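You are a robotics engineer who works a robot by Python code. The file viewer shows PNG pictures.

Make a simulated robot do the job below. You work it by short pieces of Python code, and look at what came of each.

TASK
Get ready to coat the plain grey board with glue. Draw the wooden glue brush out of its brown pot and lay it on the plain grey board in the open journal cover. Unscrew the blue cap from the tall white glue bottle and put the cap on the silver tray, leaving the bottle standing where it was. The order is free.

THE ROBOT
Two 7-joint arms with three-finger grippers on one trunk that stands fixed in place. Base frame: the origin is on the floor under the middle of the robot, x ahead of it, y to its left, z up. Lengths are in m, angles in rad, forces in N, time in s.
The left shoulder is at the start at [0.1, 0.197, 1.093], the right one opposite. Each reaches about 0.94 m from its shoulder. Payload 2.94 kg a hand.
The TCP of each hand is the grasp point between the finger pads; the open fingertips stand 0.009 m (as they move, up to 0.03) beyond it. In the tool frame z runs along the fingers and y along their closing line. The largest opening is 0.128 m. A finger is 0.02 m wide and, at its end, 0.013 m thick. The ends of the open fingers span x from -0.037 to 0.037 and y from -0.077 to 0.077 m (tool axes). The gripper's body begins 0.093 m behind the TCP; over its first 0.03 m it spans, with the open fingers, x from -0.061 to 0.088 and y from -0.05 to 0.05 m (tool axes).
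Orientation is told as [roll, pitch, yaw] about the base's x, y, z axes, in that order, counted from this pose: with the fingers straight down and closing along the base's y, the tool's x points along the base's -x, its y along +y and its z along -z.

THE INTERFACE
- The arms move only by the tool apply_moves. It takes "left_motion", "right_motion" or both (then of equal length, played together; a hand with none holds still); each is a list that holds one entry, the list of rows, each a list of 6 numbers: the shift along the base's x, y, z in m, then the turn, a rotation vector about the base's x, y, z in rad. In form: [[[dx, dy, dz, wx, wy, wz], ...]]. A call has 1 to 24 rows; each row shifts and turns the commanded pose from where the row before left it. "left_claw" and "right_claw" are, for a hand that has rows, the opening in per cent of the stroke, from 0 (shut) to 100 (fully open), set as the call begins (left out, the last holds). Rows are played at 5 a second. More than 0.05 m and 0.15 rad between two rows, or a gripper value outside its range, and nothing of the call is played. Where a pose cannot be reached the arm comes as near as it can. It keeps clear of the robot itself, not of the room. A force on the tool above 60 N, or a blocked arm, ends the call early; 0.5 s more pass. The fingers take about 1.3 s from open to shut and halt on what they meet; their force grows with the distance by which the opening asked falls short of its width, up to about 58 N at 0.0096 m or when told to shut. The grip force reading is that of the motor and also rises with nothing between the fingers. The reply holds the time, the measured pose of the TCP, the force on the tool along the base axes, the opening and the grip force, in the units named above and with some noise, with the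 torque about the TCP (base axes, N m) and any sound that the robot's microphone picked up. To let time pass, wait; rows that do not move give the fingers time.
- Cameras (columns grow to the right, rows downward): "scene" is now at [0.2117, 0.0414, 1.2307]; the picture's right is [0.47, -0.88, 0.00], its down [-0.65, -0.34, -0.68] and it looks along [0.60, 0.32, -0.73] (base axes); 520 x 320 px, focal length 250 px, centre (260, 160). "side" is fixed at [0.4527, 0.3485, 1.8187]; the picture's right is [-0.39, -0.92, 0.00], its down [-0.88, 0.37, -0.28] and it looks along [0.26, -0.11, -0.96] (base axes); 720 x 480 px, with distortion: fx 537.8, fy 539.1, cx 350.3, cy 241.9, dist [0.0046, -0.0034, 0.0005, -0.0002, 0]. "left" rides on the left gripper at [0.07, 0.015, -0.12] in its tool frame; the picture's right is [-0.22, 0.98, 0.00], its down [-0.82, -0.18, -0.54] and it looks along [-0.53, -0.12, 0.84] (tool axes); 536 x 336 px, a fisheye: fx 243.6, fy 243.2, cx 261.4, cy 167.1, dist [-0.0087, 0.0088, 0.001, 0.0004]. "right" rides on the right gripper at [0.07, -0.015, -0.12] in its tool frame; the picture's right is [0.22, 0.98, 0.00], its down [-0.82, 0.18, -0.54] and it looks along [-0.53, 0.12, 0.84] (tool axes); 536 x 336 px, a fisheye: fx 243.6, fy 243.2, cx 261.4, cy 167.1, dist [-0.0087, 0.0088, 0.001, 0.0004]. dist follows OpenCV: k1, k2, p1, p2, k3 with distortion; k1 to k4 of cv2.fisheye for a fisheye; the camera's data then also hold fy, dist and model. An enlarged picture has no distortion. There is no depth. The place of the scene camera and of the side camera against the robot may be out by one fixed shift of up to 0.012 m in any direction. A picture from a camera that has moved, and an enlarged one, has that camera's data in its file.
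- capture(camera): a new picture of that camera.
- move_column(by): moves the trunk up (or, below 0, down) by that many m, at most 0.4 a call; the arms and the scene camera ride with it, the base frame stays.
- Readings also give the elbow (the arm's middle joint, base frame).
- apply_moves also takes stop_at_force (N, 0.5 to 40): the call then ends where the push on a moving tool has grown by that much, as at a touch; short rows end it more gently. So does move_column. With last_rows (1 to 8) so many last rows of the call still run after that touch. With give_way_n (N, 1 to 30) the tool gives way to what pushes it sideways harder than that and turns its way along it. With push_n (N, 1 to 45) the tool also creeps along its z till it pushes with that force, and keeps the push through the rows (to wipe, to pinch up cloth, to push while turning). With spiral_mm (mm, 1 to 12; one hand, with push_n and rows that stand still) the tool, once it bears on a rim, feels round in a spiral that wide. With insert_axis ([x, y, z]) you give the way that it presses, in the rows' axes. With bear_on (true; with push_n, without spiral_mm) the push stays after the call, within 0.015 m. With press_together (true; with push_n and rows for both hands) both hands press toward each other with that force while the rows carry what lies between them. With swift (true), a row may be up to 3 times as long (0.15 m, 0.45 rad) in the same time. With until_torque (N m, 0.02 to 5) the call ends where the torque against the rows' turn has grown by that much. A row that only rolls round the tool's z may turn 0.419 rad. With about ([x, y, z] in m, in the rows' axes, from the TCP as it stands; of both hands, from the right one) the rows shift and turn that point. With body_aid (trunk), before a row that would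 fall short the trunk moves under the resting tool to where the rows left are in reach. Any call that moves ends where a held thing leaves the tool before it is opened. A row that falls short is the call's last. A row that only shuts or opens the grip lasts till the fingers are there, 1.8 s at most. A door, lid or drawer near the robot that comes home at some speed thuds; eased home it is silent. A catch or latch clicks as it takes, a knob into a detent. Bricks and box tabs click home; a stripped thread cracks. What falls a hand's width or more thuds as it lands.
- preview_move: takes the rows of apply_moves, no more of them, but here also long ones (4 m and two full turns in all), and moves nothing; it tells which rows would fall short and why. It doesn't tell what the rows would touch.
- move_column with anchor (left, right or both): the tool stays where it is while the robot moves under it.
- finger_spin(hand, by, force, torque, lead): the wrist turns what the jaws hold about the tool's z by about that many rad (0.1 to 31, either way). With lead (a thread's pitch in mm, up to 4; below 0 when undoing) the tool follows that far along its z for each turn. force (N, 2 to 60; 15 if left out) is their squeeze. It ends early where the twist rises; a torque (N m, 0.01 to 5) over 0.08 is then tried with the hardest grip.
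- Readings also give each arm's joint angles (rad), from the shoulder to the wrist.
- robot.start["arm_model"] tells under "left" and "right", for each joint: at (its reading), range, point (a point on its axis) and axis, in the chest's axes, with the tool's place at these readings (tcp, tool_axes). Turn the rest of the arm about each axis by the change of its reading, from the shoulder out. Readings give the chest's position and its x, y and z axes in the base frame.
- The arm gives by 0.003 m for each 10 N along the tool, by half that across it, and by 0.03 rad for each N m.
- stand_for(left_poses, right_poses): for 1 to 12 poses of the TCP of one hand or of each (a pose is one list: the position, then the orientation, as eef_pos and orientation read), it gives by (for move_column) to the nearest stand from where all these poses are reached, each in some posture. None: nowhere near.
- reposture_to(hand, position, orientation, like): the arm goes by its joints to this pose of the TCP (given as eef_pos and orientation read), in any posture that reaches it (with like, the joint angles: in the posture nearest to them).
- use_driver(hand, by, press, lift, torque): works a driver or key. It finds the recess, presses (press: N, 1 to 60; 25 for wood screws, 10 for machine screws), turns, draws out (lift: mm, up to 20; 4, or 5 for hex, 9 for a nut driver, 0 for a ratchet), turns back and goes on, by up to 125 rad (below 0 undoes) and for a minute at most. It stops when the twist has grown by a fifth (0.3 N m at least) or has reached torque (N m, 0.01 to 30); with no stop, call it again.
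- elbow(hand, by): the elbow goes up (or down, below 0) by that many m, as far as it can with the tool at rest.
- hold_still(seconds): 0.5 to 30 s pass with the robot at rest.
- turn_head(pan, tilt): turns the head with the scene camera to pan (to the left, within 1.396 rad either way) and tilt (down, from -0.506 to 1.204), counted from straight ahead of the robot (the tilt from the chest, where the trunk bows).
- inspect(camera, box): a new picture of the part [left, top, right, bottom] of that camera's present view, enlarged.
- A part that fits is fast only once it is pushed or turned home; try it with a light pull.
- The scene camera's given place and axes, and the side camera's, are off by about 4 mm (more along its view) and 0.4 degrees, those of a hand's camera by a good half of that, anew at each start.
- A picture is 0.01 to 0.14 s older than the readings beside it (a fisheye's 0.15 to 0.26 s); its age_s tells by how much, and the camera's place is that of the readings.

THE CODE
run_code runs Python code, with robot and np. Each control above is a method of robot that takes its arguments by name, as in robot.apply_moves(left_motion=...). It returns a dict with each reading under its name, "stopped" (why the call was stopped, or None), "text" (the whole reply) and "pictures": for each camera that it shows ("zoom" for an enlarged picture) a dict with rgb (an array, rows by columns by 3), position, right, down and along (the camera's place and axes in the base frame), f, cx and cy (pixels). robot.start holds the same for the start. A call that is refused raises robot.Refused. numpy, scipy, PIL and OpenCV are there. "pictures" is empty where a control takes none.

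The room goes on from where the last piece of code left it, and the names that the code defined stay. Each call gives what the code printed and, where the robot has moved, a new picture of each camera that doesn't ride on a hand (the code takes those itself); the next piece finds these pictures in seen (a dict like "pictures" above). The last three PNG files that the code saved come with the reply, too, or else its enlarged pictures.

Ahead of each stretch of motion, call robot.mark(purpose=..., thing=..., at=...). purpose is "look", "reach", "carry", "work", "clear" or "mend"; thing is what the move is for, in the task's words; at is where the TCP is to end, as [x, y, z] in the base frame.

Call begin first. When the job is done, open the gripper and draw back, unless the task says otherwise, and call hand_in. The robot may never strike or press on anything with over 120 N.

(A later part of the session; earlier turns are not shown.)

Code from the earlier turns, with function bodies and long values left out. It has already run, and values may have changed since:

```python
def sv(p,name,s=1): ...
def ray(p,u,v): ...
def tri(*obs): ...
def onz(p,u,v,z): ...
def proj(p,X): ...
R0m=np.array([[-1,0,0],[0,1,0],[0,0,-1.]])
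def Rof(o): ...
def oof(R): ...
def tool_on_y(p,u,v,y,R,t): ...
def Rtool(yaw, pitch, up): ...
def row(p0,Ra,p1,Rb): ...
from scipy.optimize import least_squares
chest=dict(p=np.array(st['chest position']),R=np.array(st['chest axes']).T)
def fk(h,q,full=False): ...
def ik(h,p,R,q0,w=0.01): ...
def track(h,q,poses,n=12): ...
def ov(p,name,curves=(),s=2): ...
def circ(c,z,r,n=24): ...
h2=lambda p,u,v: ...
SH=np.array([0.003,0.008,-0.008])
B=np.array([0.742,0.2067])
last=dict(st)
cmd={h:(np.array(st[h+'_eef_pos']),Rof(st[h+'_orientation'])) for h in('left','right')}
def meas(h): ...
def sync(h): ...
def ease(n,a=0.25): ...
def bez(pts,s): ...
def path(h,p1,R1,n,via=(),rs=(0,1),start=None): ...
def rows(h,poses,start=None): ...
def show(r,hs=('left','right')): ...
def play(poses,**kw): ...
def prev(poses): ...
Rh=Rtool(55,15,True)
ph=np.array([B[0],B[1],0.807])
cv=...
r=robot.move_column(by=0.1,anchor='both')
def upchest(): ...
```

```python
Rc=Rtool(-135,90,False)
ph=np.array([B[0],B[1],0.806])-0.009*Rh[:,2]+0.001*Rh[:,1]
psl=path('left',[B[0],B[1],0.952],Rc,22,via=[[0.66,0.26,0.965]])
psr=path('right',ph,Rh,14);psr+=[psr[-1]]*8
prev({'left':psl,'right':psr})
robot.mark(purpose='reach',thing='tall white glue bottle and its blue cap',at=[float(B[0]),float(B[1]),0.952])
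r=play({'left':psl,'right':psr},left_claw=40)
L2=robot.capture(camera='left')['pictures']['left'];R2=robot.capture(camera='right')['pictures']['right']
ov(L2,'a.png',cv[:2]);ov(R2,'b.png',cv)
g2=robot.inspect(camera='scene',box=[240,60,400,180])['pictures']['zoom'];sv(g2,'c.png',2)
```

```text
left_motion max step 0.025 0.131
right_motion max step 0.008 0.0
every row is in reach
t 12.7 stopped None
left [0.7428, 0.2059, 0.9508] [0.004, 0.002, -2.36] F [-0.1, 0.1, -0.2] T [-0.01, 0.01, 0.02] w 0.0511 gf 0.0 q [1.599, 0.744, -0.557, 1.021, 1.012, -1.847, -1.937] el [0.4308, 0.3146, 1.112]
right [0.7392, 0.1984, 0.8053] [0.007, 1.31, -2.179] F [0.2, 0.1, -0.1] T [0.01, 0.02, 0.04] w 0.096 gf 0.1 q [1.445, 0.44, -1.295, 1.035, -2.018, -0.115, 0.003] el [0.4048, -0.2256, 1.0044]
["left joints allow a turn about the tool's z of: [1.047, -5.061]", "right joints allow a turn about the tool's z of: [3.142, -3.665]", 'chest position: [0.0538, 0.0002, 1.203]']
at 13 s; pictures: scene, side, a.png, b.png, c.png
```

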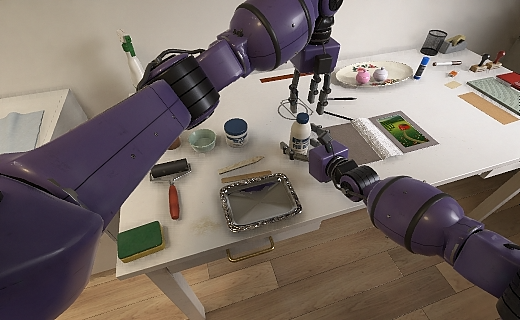

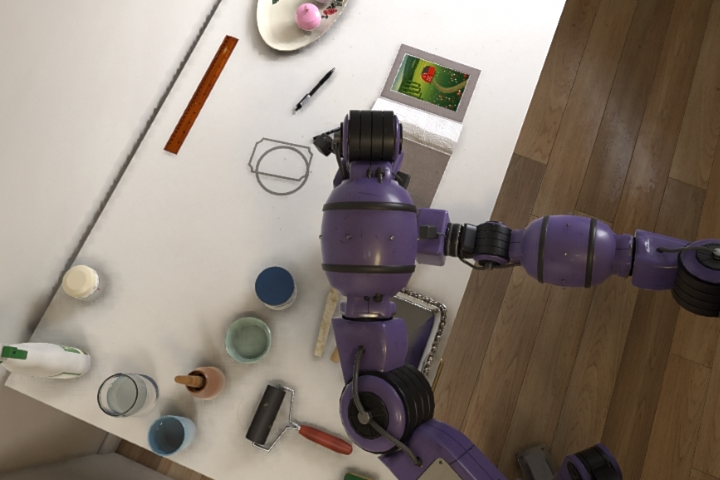

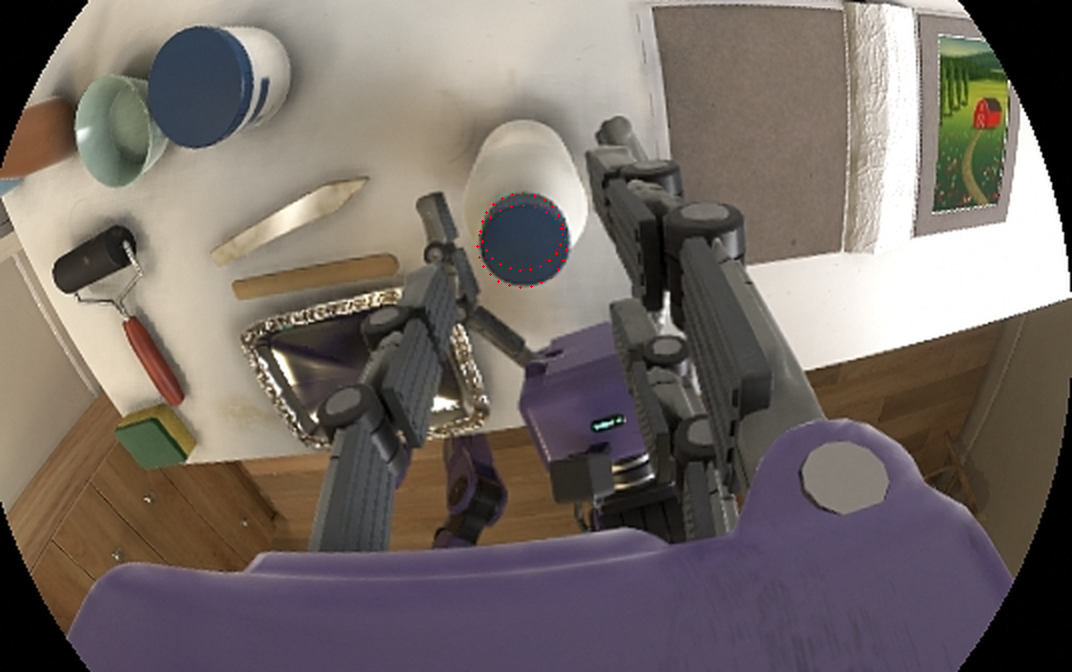

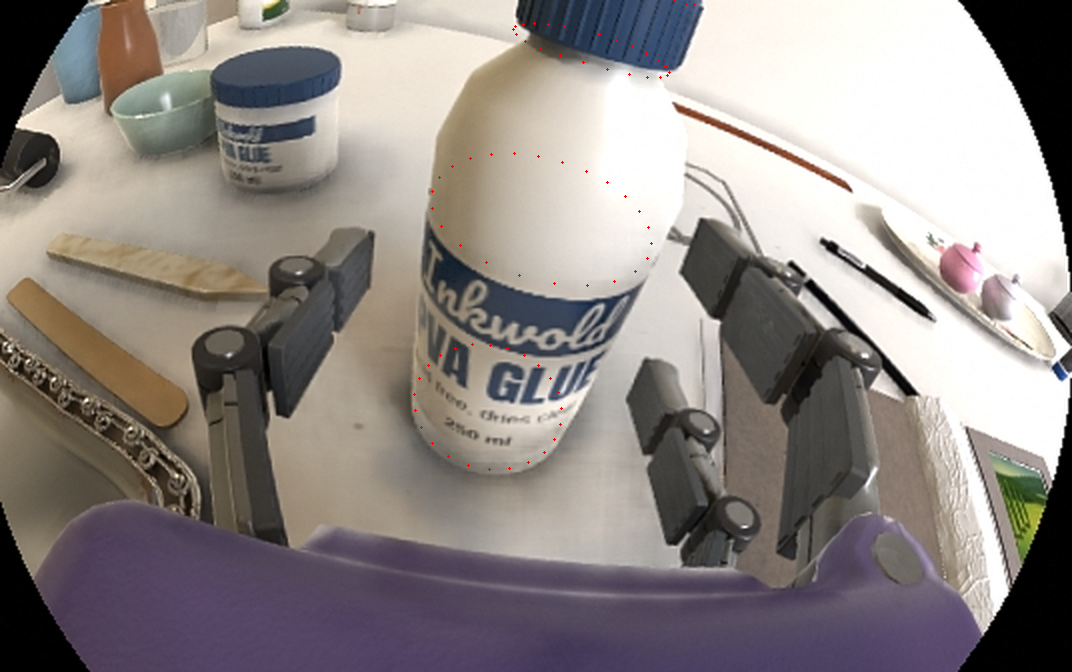

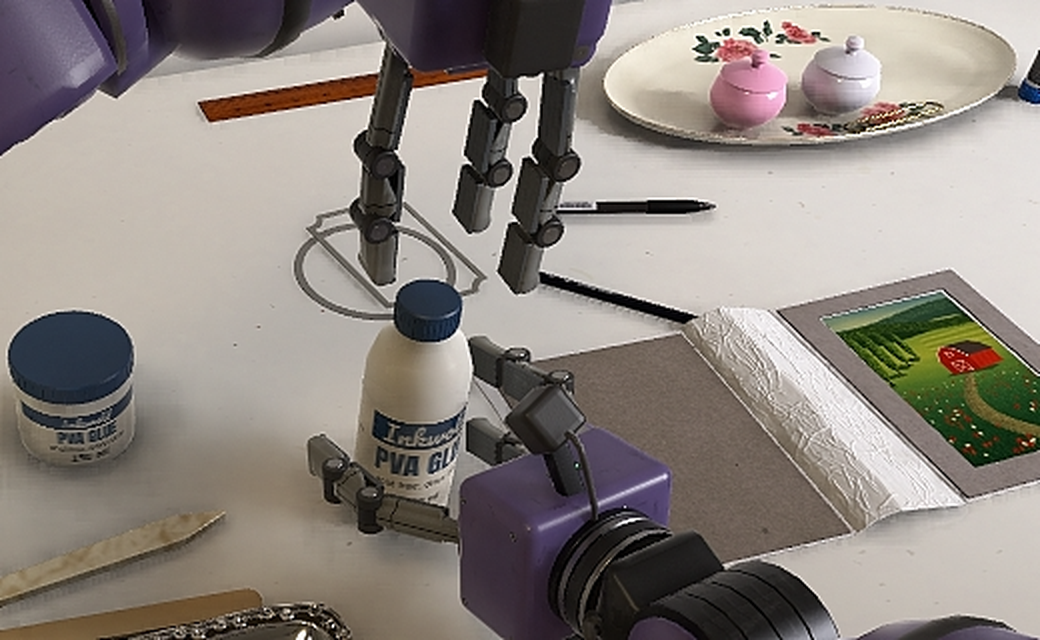

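```python
robot.mark(purpose='reach',thing='tall white glue bottle',at=list(map(float,ph)))
r=play({'right':[cmd['right']]*4},right_claw=40)
L3=robot.inspect(camera='left',box=[190,50,360,210])['pictures']['zoom'];sv(L3,'a.png',2)
g3=robot.inspect(camera='scene',box=[266,78,354,132])['pictures']['zoom'];sv(g3,'b.png',2)
R3=robot.capture(camera='right')['pictures']['right'];ov(R3,'c.png',cv)
```

```text
t 14.5 stopped None
left [0.7428, 0.2061, 0.9511] [0.004, 0.002, -2.358] F [-0.1, 0.1, -0.6] T [-0.01, 0.01, 0.0] w 0.0511 gf 0.0 q [1.599, 0.744, -0.557, 1.021, 1.012, -1.847, -1.936] el [0.4308, 0.3146, 1.112]
right [0.7392, 0.1984, 0.8053] [0.007, 1.31, -2.177] F [-0.5, 0.3, -0.3] T [0.01, 0.01, -0.01] w 0.0566 gf 25.2 q [1.445, 0.44, -1.295, 1.035, -2.018, -0.115, 0.003] el [0.4048, -0.2256, 1.0044]
["right joints allow a turn about the tool's z of: [3.142, -3.665]", 'chest position: [0.0539, 0.0002, 1.203]']
at 15 s; pictures: scene, side, a.png, b.png, c.png
```

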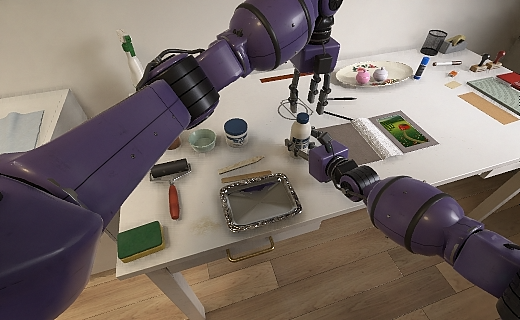

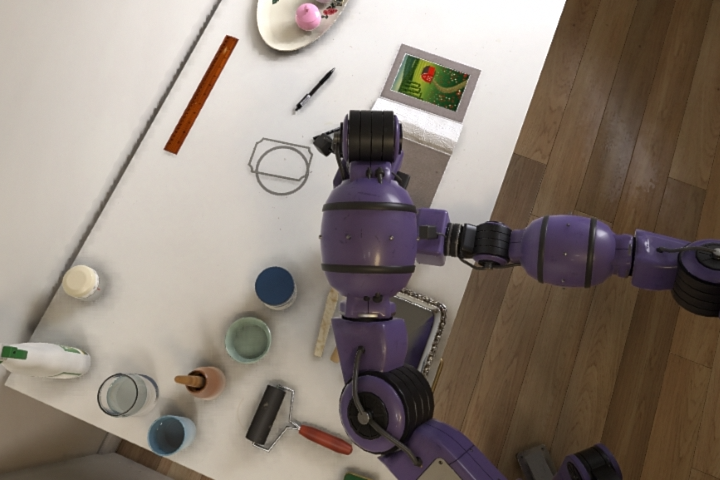

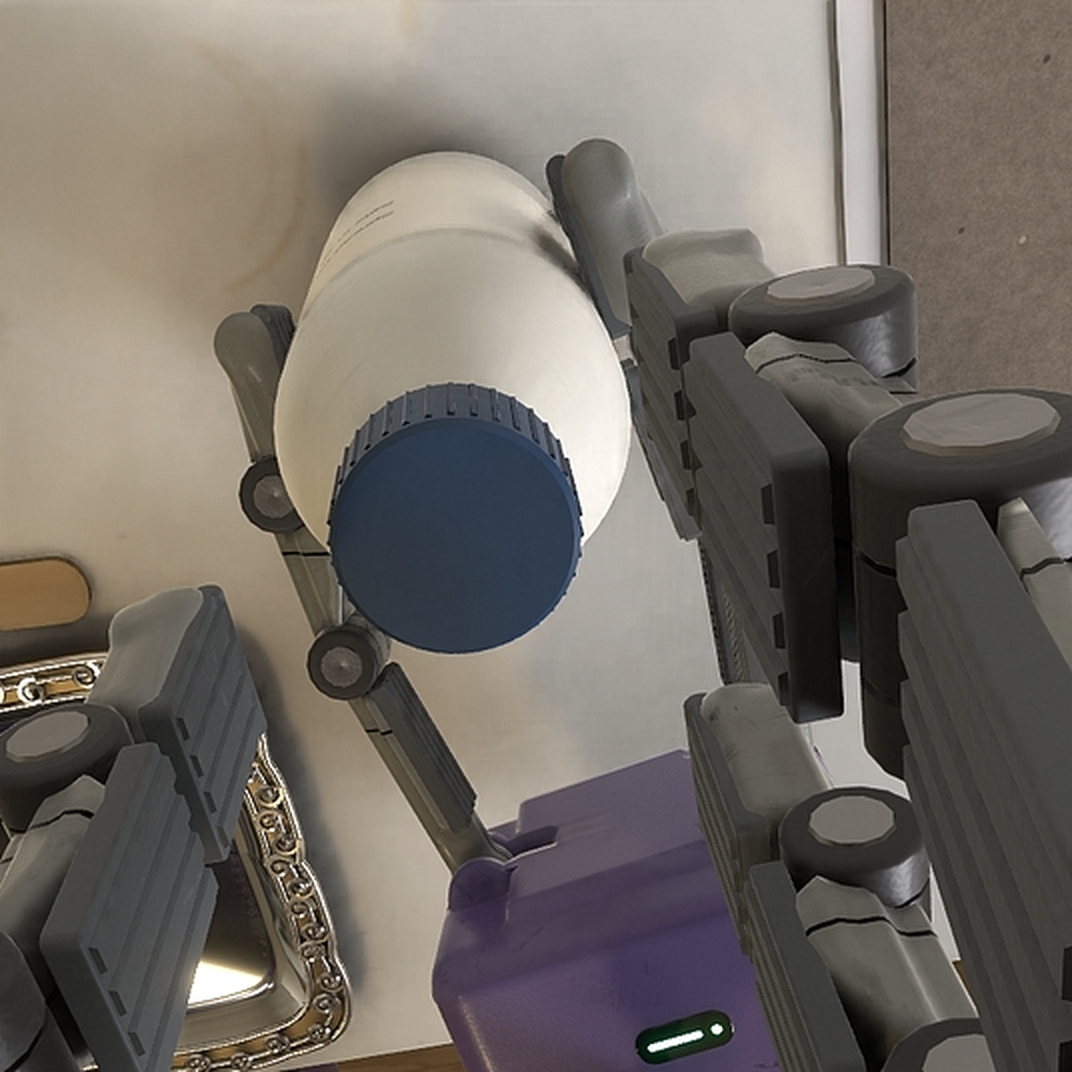

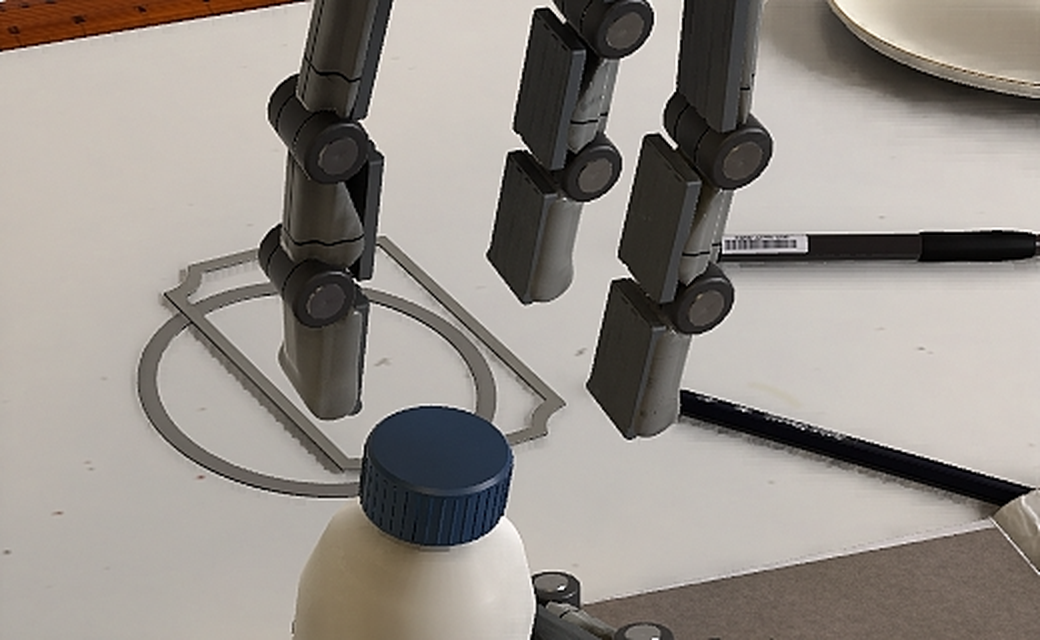

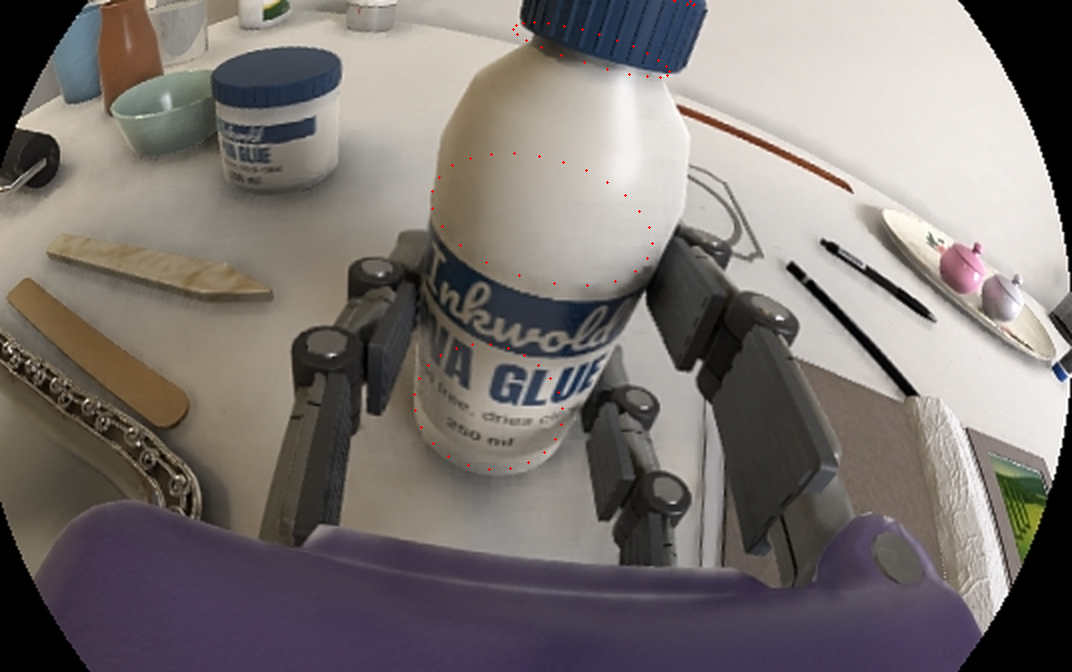

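```python
pl,Rl=meas('left')
def shifted(p): q=dict(p);q['position']=p['position']+SH;return q
G=shifted(g3)
pts={'F+ outer':((625,256),(487,258)),'F+ inner':((637,404),(523,302)),'F- inner':((685,699),(587,389)),'F- outer':((692,795),(628,438)),'T +':((219,588),None),'T -':((267,728),(362,408))}
for n,(a,b) in pts.items():
    y=0.0255 if n[0]=='F' else -0.0255
    print(n,tool_on_y(*h2(L3,*a),y,Rl,pl),end=' ')
    if b:
        X,e=tri(h2(L3,*a),h2(G,*b));print((Rl.T@(X-pl)).round(4),e,tool_on_y(*h2(G,*b),y,Rl,pl))
    else: print()
X,e=tri(h2(L3,456,536),h2(G,438,450));print('cap',X,e,(Rl.T@(X-pl)).round(4))
for z in (0.897,0.899,0.901):
    Q=np.array([onz(*h2(L3,u,v),z) for u,v in [(331,540),(582,530),(456,418),(458,653),(370,622),(545,620),(366,452),(545,450)]])
    s=least_squares(lambda c:np.linalg.norm(Q[:,:2]-c[:2],axis=1)-c[2],[*B,0.017]);print(z,s.x.round(4),np.abs(s.fun).max().round(4))
print('cap dia from scene',153/2/G['f']*((X-G['position'])@G['along']))
```

```text
F+ outer [0.0399 0.0255 0.0121] [0.0366 0.0263 0.0283] [0.0006, 0.0006] [0.0364 0.0255 0.0281]
F+ inner [0.0224 0.0255 0.023 ] [0.0198 0.0267 0.0299] [0.0007, 0.0007] [0.0164 0.0255 0.0274]
F- inner [-0.0096  0.0255  0.0145] [-0.0175  0.0262  0.0285] [0.0004, 0.0004] [-0.018   0.0255  0.0282]
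F- outer [-0.0297  0.0255  0.0245] [-0.0344  0.0269  0.0306] [0.001, 0.001] [-0.0384  0.0255  0.0272]
T + [ 0.0101 -0.0255  0.0266] 
T - [-0.0097 -0.0255  0.0269] [-0.01   -0.026   0.0278] [0.0003, 0.0003] [-0.0085 -0.0255  0.0289]
cap [0.7436 0.2056 0.8983] [0.0005, 0.0005] [0.0001 0.0007 0.0528]
0.897 [0.7427 0.2044 0.0173] 0.0002
0.899 [0.7434 0.2048 0.0171] 0.0002
0.901 [0.7441 0.2053 0.0169] 0.0002
cap dia from scene 0.035982610838120994
at 15 s; pictures: none, as the robot has not moved
```

```python
Cc=np.array([0.7425,0.2059]);OFF=0.0135
def cap_pose(yaw,z):
    R=Rtool(yaw,90,False);return np.array([Cc[0],Cc[1],z])+OFF*R[:,0],R
p,R=cap_pose(-182,0.9152)
ps=path('left',p,R,9,via=[[p[0],p[1],0.945]],rs=(0,0.85))
if prev({'left':ps}):
    robot.mark(purpose='reach',thing='blue cap',at=list(map(float,p)))
    r=play({'left':ps})
    L3=robot.inspect(camera='left',box=[190,70,360,230])['pictures']['zoom'];sv(L3,'a.png',2)
    g3=robot.inspect(camera='scene',box=[262,88,350,142])['pictures']['zoom'];sv(g3,'b.png',2)
    R3=robot.capture(camera='right')['pictures']['right'];sv(R3,'c.png',2)
    prev({'left':[cap_pose(-182+a,0.9152+0.003*a/360) for a in np.linspace(0,335,25)[1:]]})
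```

```text
left_motion max step 0.007 0.131
every row is in reach
t 16.7 stopped None
left [0.7573, 0.2045, 0.9142] [-0.003, -0.005, 3.111] F [-0.8, 0.4, 0.0] T [0.0, -0.02, 0.01] w 0.0511 gf 0.1 q [1.628, 0.719, -0.672, 0.888, 1.059, -1.731, -2.793] el [0.4381, 0.3032, 1.116]
right [0.7392, 0.1984, 0.8053] [0.007, 1.31, -2.177] F [-0.6, -0.4, -0.6] T [-0.02, -0.02, 0.01] w 0.0566 gf 24.4 q [1.445, 0.44, -1.295, 1.035, -2.018, -0.115, 0.003] el [0.4048, -0.2256, 1.0044]
["left joints allow a turn about the tool's z of: [0.175, -6.283]", 'chest position: [0.0538, 0.0002, 1.203]']
left_motion max step 0.003 0.244
every row is in reach
at 17 s; pictures: scene, side, a.png, b.png, c.png
```

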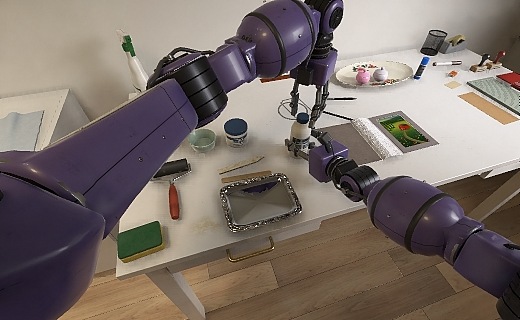

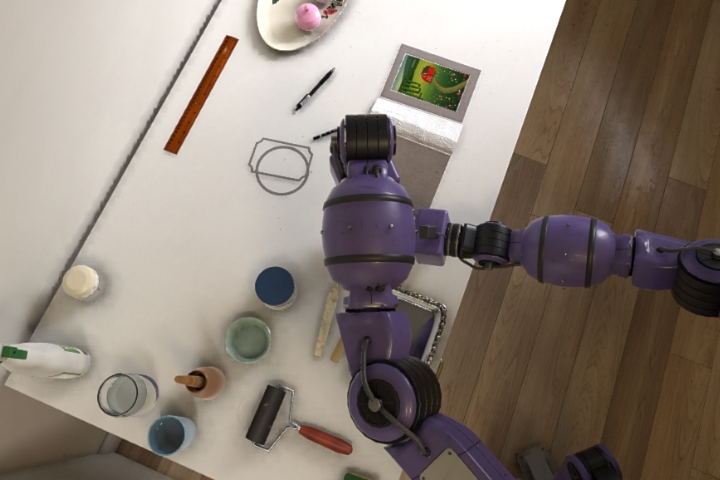

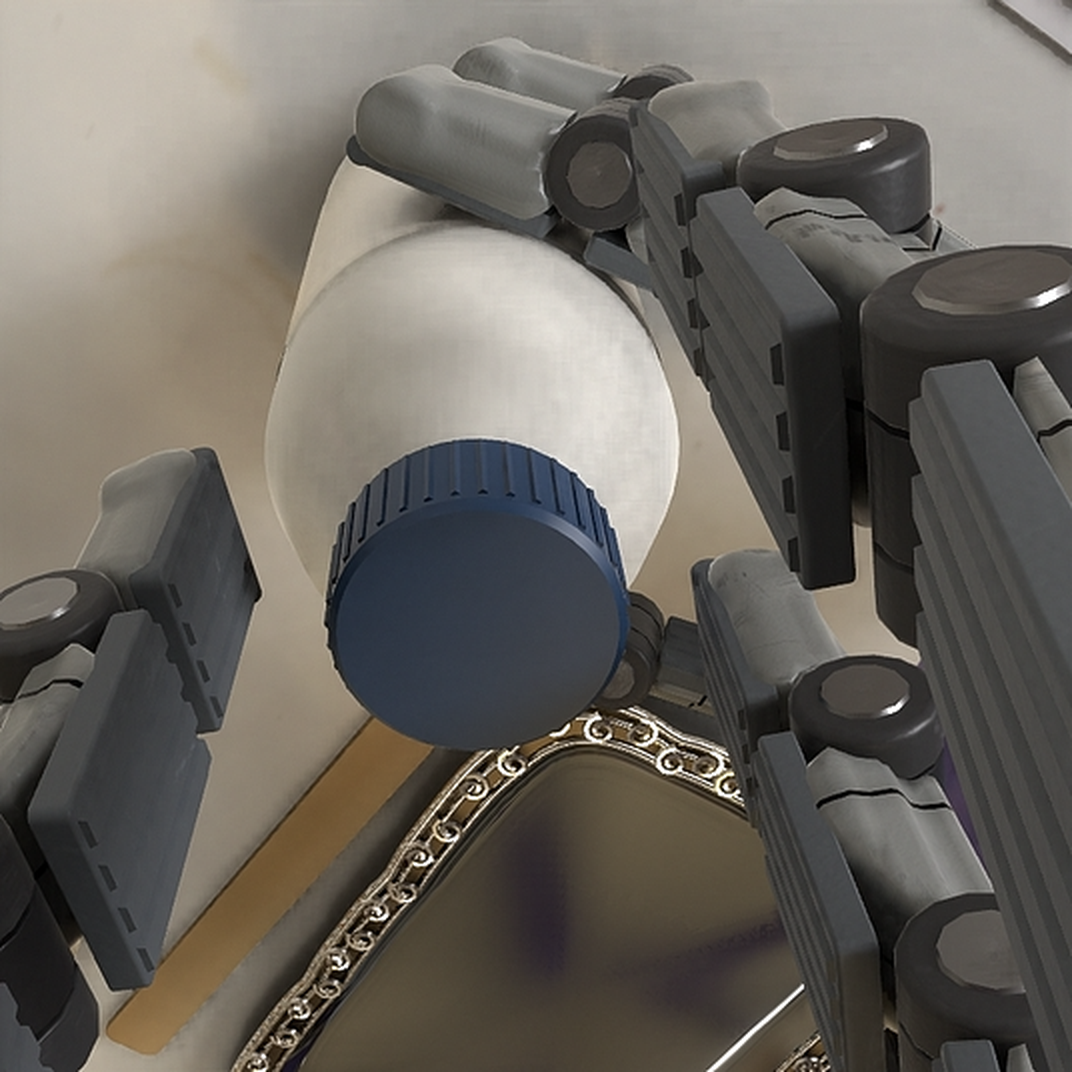

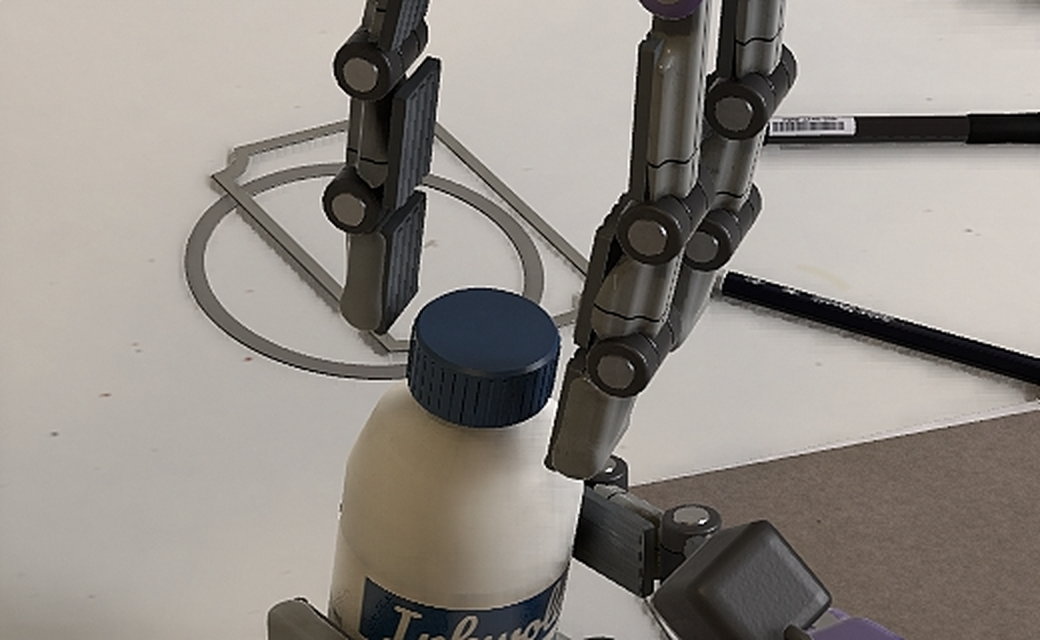

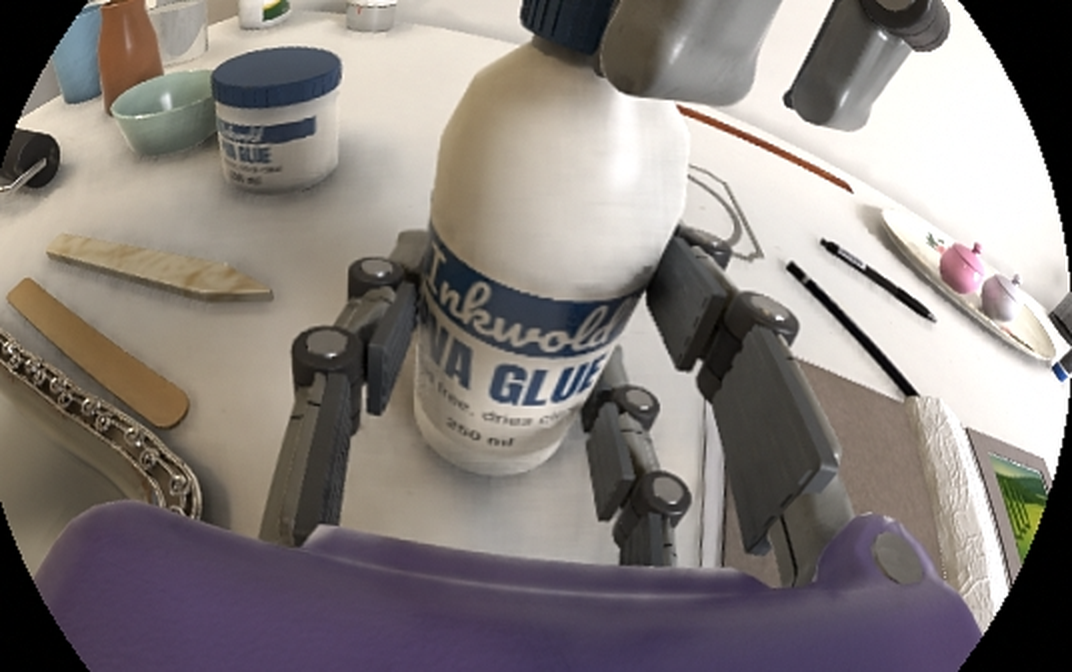

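```python
pl,Rl=meas('left');G=shifted(g3)
X,e=tri(h2(L3,479,628),h2(G,486,331));ct=Rl.T@(X-pl);print('cap',X,e,ct.round(4))
X,e=tri(h2(L3,260,598),h2(G,386,333));print('thumb',(Rl.T@(X-pl)).round(4),e)
if abs(ct[0]+0.0135)<0.002 and abs(ct[1])<0.002:
    robot.mark(purpose='work',thing='blue cap',at=list(map(float,cmd['left'][0])))
    r=play({'left':[cmd['left']]*3},left_claw=21)
    L4=robot.inspect(camera='left',box=[190,70,360,230])['pictures']['zoom'];sv(L4,'a.png',2)
    g4=robot.inspect(camera='scene',box=[262,88,350,142])['pictures']['zoom'];sv(g4,'b.png',2)
```

```text
cap [0.7426 0.2046 0.899 ] [0.0012, 0.0012] [-0.0146  0.0004  0.0153]
thumb [-0.0117 -0.0258  0.0273] [0.0006, 0.0006]
t 18.3 stopped None
left [0.7575, 0.2042, 0.9144] [0.004, -0.001, 3.106] F [0.5, 0.7, 0.7] T [-0.01, 0.0, 0.05] w 0.0351 gf 35.0 q [1.625, 0.721, -0.668, 0.892, 1.061, -1.73, -2.793] el [0.4356, 0.305, 1.1154]
right [0.7394, 0.1982, 0.8053] [0.009, 1.31, -2.177] F [-1.5, -0.1, 0.9] T [0.01, -0.03, -0.04] w 0.0566 gf 25.0 q [1.443, 0.44, -1.288, 1.035, -2.018, -0.112, -0.002] el [0.4072, -0.225, 1.0029]
["left joints allow a turn about the tool's z of: [0.175, -6.283]", 'chest position: [0.0538, 0.0002, 1.203]']
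at 18 s; pictures: scene, side, a.png, b.png
```

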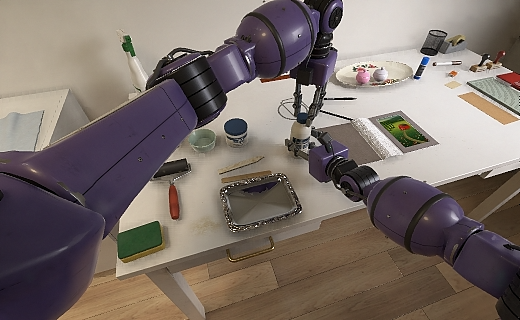

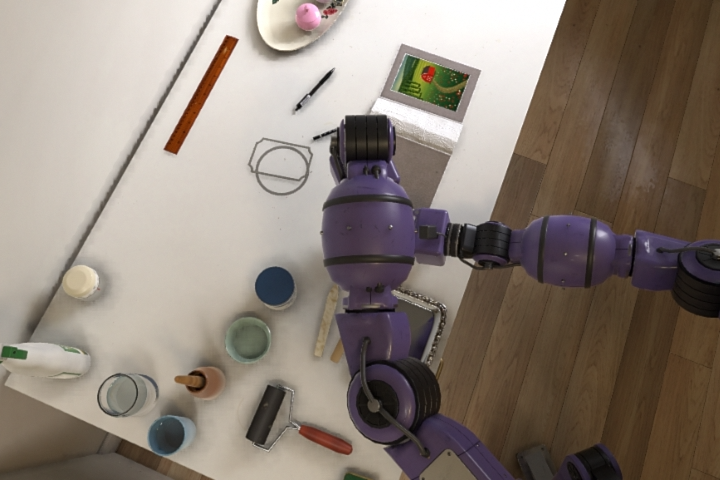

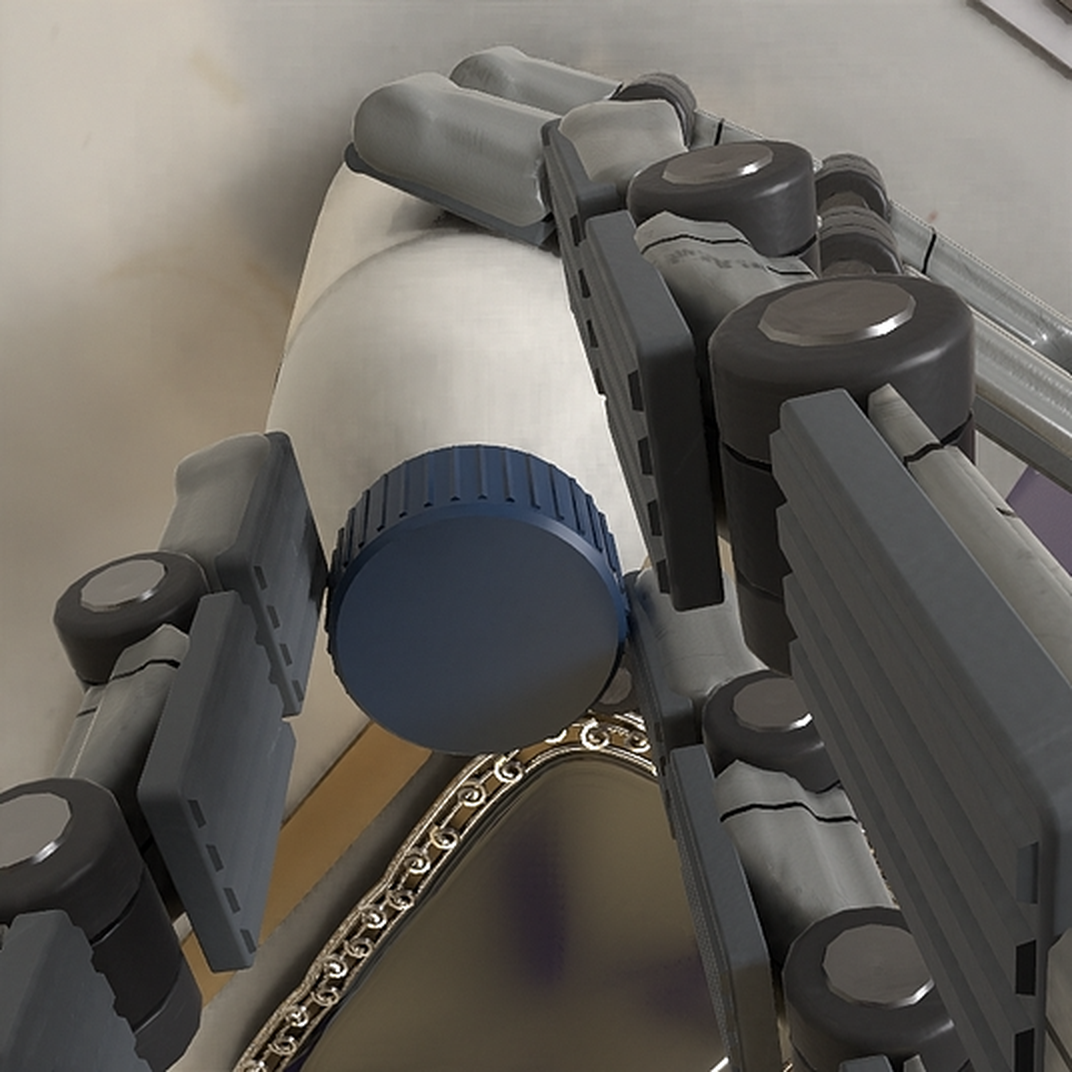

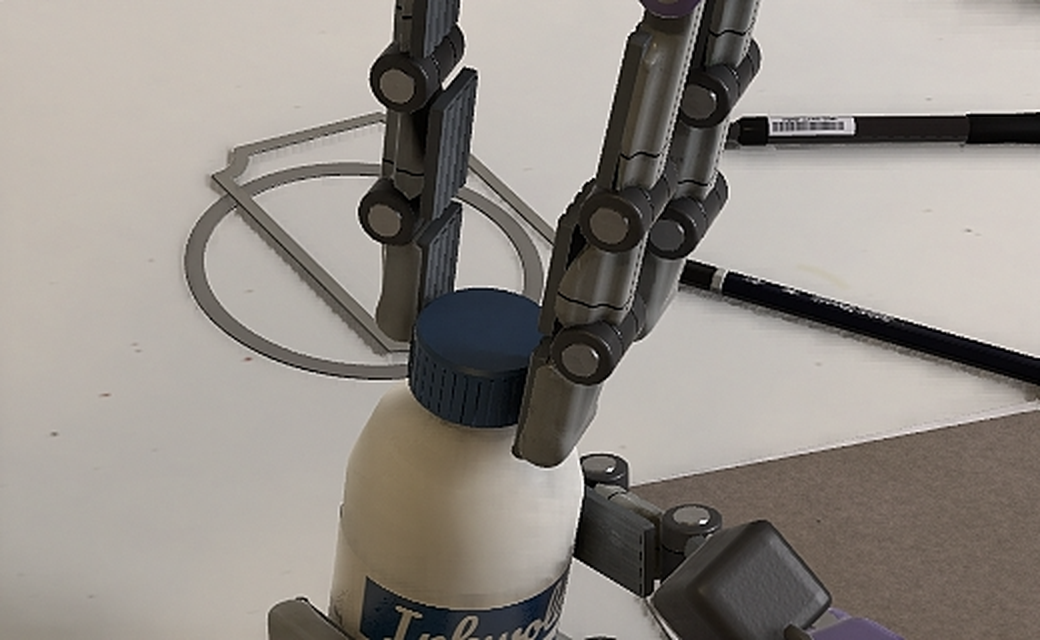

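```python
ang=0;zc=0.9152
def turn(by,n,lead=0.003,**kw):
    global ang,zc
    ps=[cap_pose(-182+ang+by*s,zc+lead*by*s/360) for s in ease(n,0.12)]
    robot.mark(purpose='work',thing='blue cap',at=list(map(float,ps[-1][0])))
    r=play({'left':ps},**kw);ang+=by;zc+=lead*by/360
    return r
def look():
    global L4,g4,R4
    L4=robot.inspect(camera='left',box=[190,70,360,230])['pictures']['zoom'];sv(L4,'a.png',1.5)
    g4=robot.inspect(camera='scene',box=[250,92,360,160])['pictures']['zoom'];sv(g4,'b.png',2)
    R4=robot.capture(camera='right')['pictures']['right'];sv(R4,'c.png',2)
turn(70,11);look()
```

```text
t 20.8 stopped None
left [0.7476, 0.2182, 0.9142] [0.006, 0.002, -1.96] F [0.2, -1.6, 0.1] T [0.01, -0.04, -0.05] w 0.0351 gf 34.8 q [1.552, 0.709, -0.508, 0.965, 0.935, -1.799, -1.6] el [0.4294, 0.3098, 1.0939]
right [0.7392, 0.1985, 0.8053] [0.009, 1.311, -2.172] F [-0.8, -1.0, -0.1] T [0.03, -0.05, -0.01] w 0.0566 gf 24.8 q [1.447, 0.44, -1.297, 1.035, -2.018, -0.115, 0.003] el [0.4057, -0.224, 1.003]
["left joints allow a turn about the tool's z of: [1.396, -5.236]", 'chest position: [0.054, 0.0002, 1.203]']
at 21 s; pictures: scene, side, a.png, b.png, c.png
```

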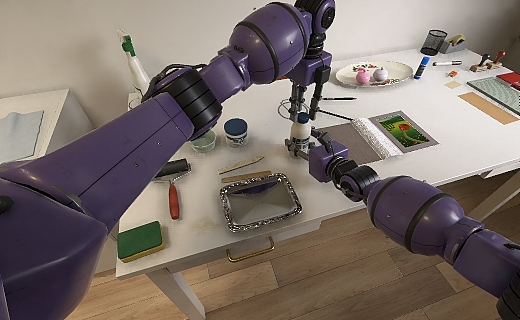

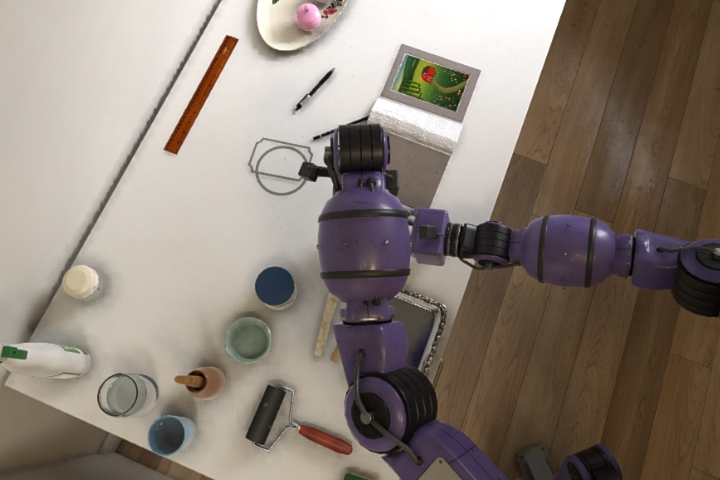

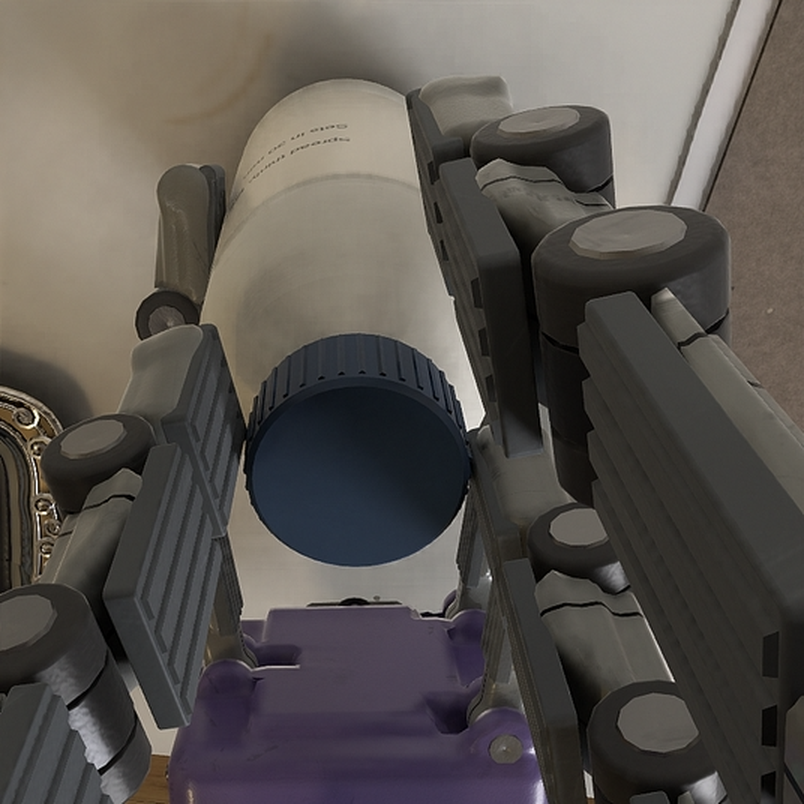

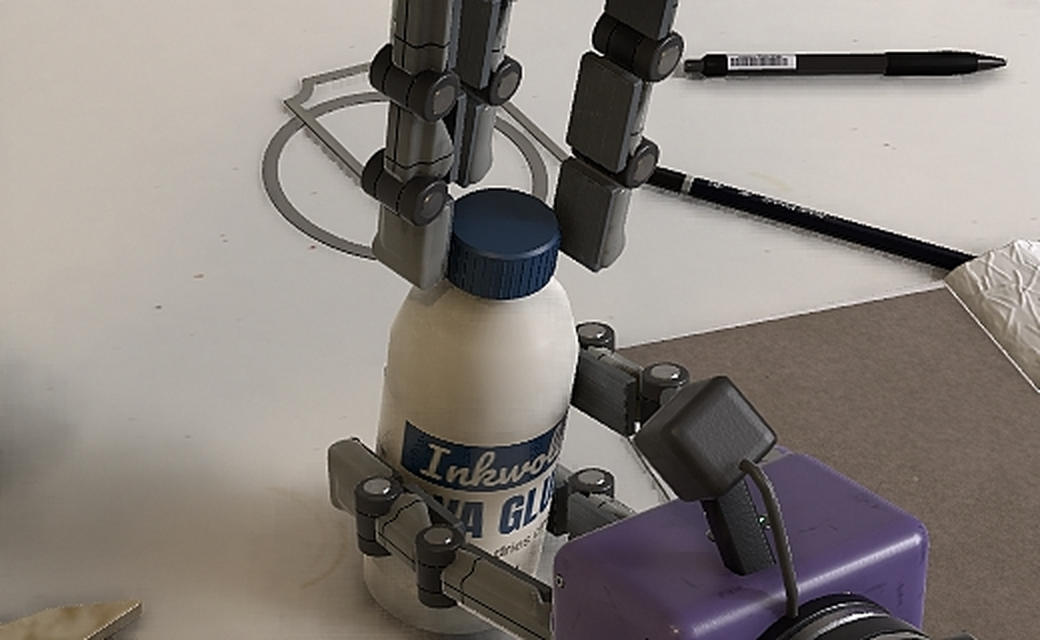

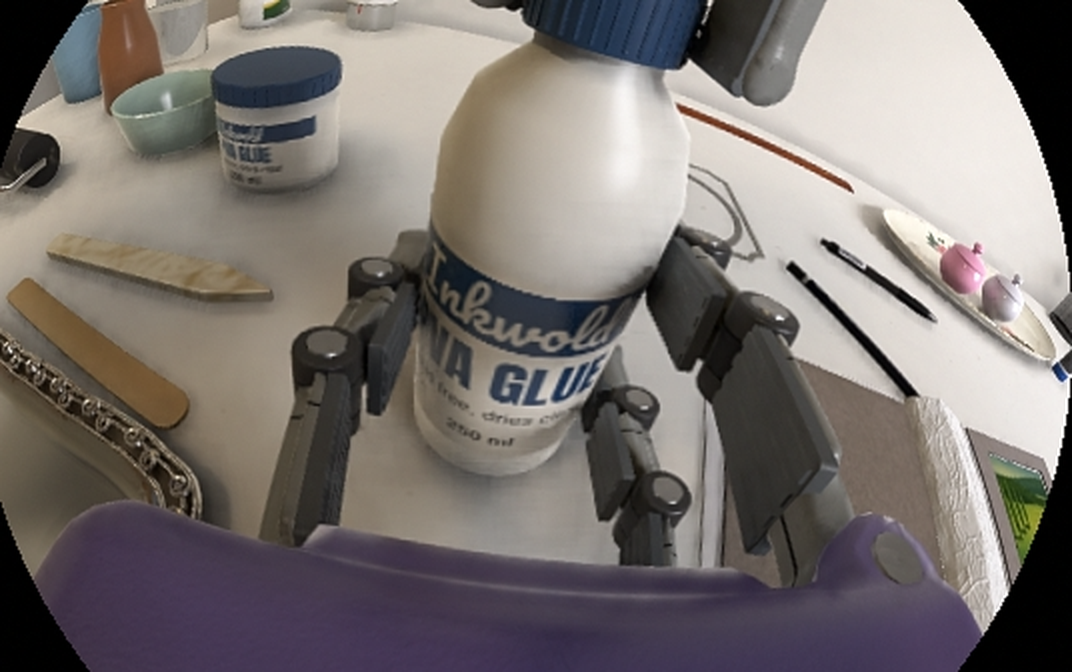

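```python
r=turn(150,21)
if not r['stopped'] and np.linalg.norm(r['left_contact_force'])<10:
    r=turn(110,16)
look()
```

```text
t 25.6 stopped None
left [0.7325, 0.198, 0.9167] [0.001, 0.003, 0.661] F [0.5, -1.3, 0.1] T [0.01, 0.03, -0.06] w 0.0351 gf 34.8 q [1.461, 0.508, -0.113, 1.061, 0.525, -1.991, 0.92] el [0.425, 0.265, 1.0444]
right [0.7394, 0.1986, 0.8053] [0.015, 1.308, -2.171] F [1.2, 1.2, -0.2] T [-0.02, 0.0, -0.03] w 0.0566 gf 24.7 q [1.445, 0.44, -1.29, 1.037, -2.018, -0.11, -0.002] el [0.4073, -0.2221, 1.0034]
["left joints allow a turn about the tool's z of: [4.014, -2.094]", 'chest position: [0.0539, 0.0002, 1.2025]']
t 29.2 stopped None
left [0.7544, 0.1978, 0.918] [0.002, -0.002, 2.584] F [0.3, -0.7, -0.8] T [-0.01, 0.0, 0.04] w 0.0351 gf 35.1 q [1.548, 0.339, 0.23, 0.906, 0.091, -1.977, 2.616] el [0.434, 0.2057, 1.0545]
right [0.7392, 0.1987, 0.8053] [0.008, 1.308, -2.175] F [-0.4, 2.2, 1.1] T [-0.05, -0.03, 0.03] w 0.0566 gf 24.8 q [1.445, 0.442, -1.29, 1.038, -2.016, -0.112, -0.002] el [0.4073, -0.2221, 1.0034]
["left joints allow a turn about the tool's z of: [5.236, -0.524]", 'chest position: [0.0545, -0.0001, 1.2035]']
at 29 s; pictures: scene, side, a.png, b.png, c.png
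```

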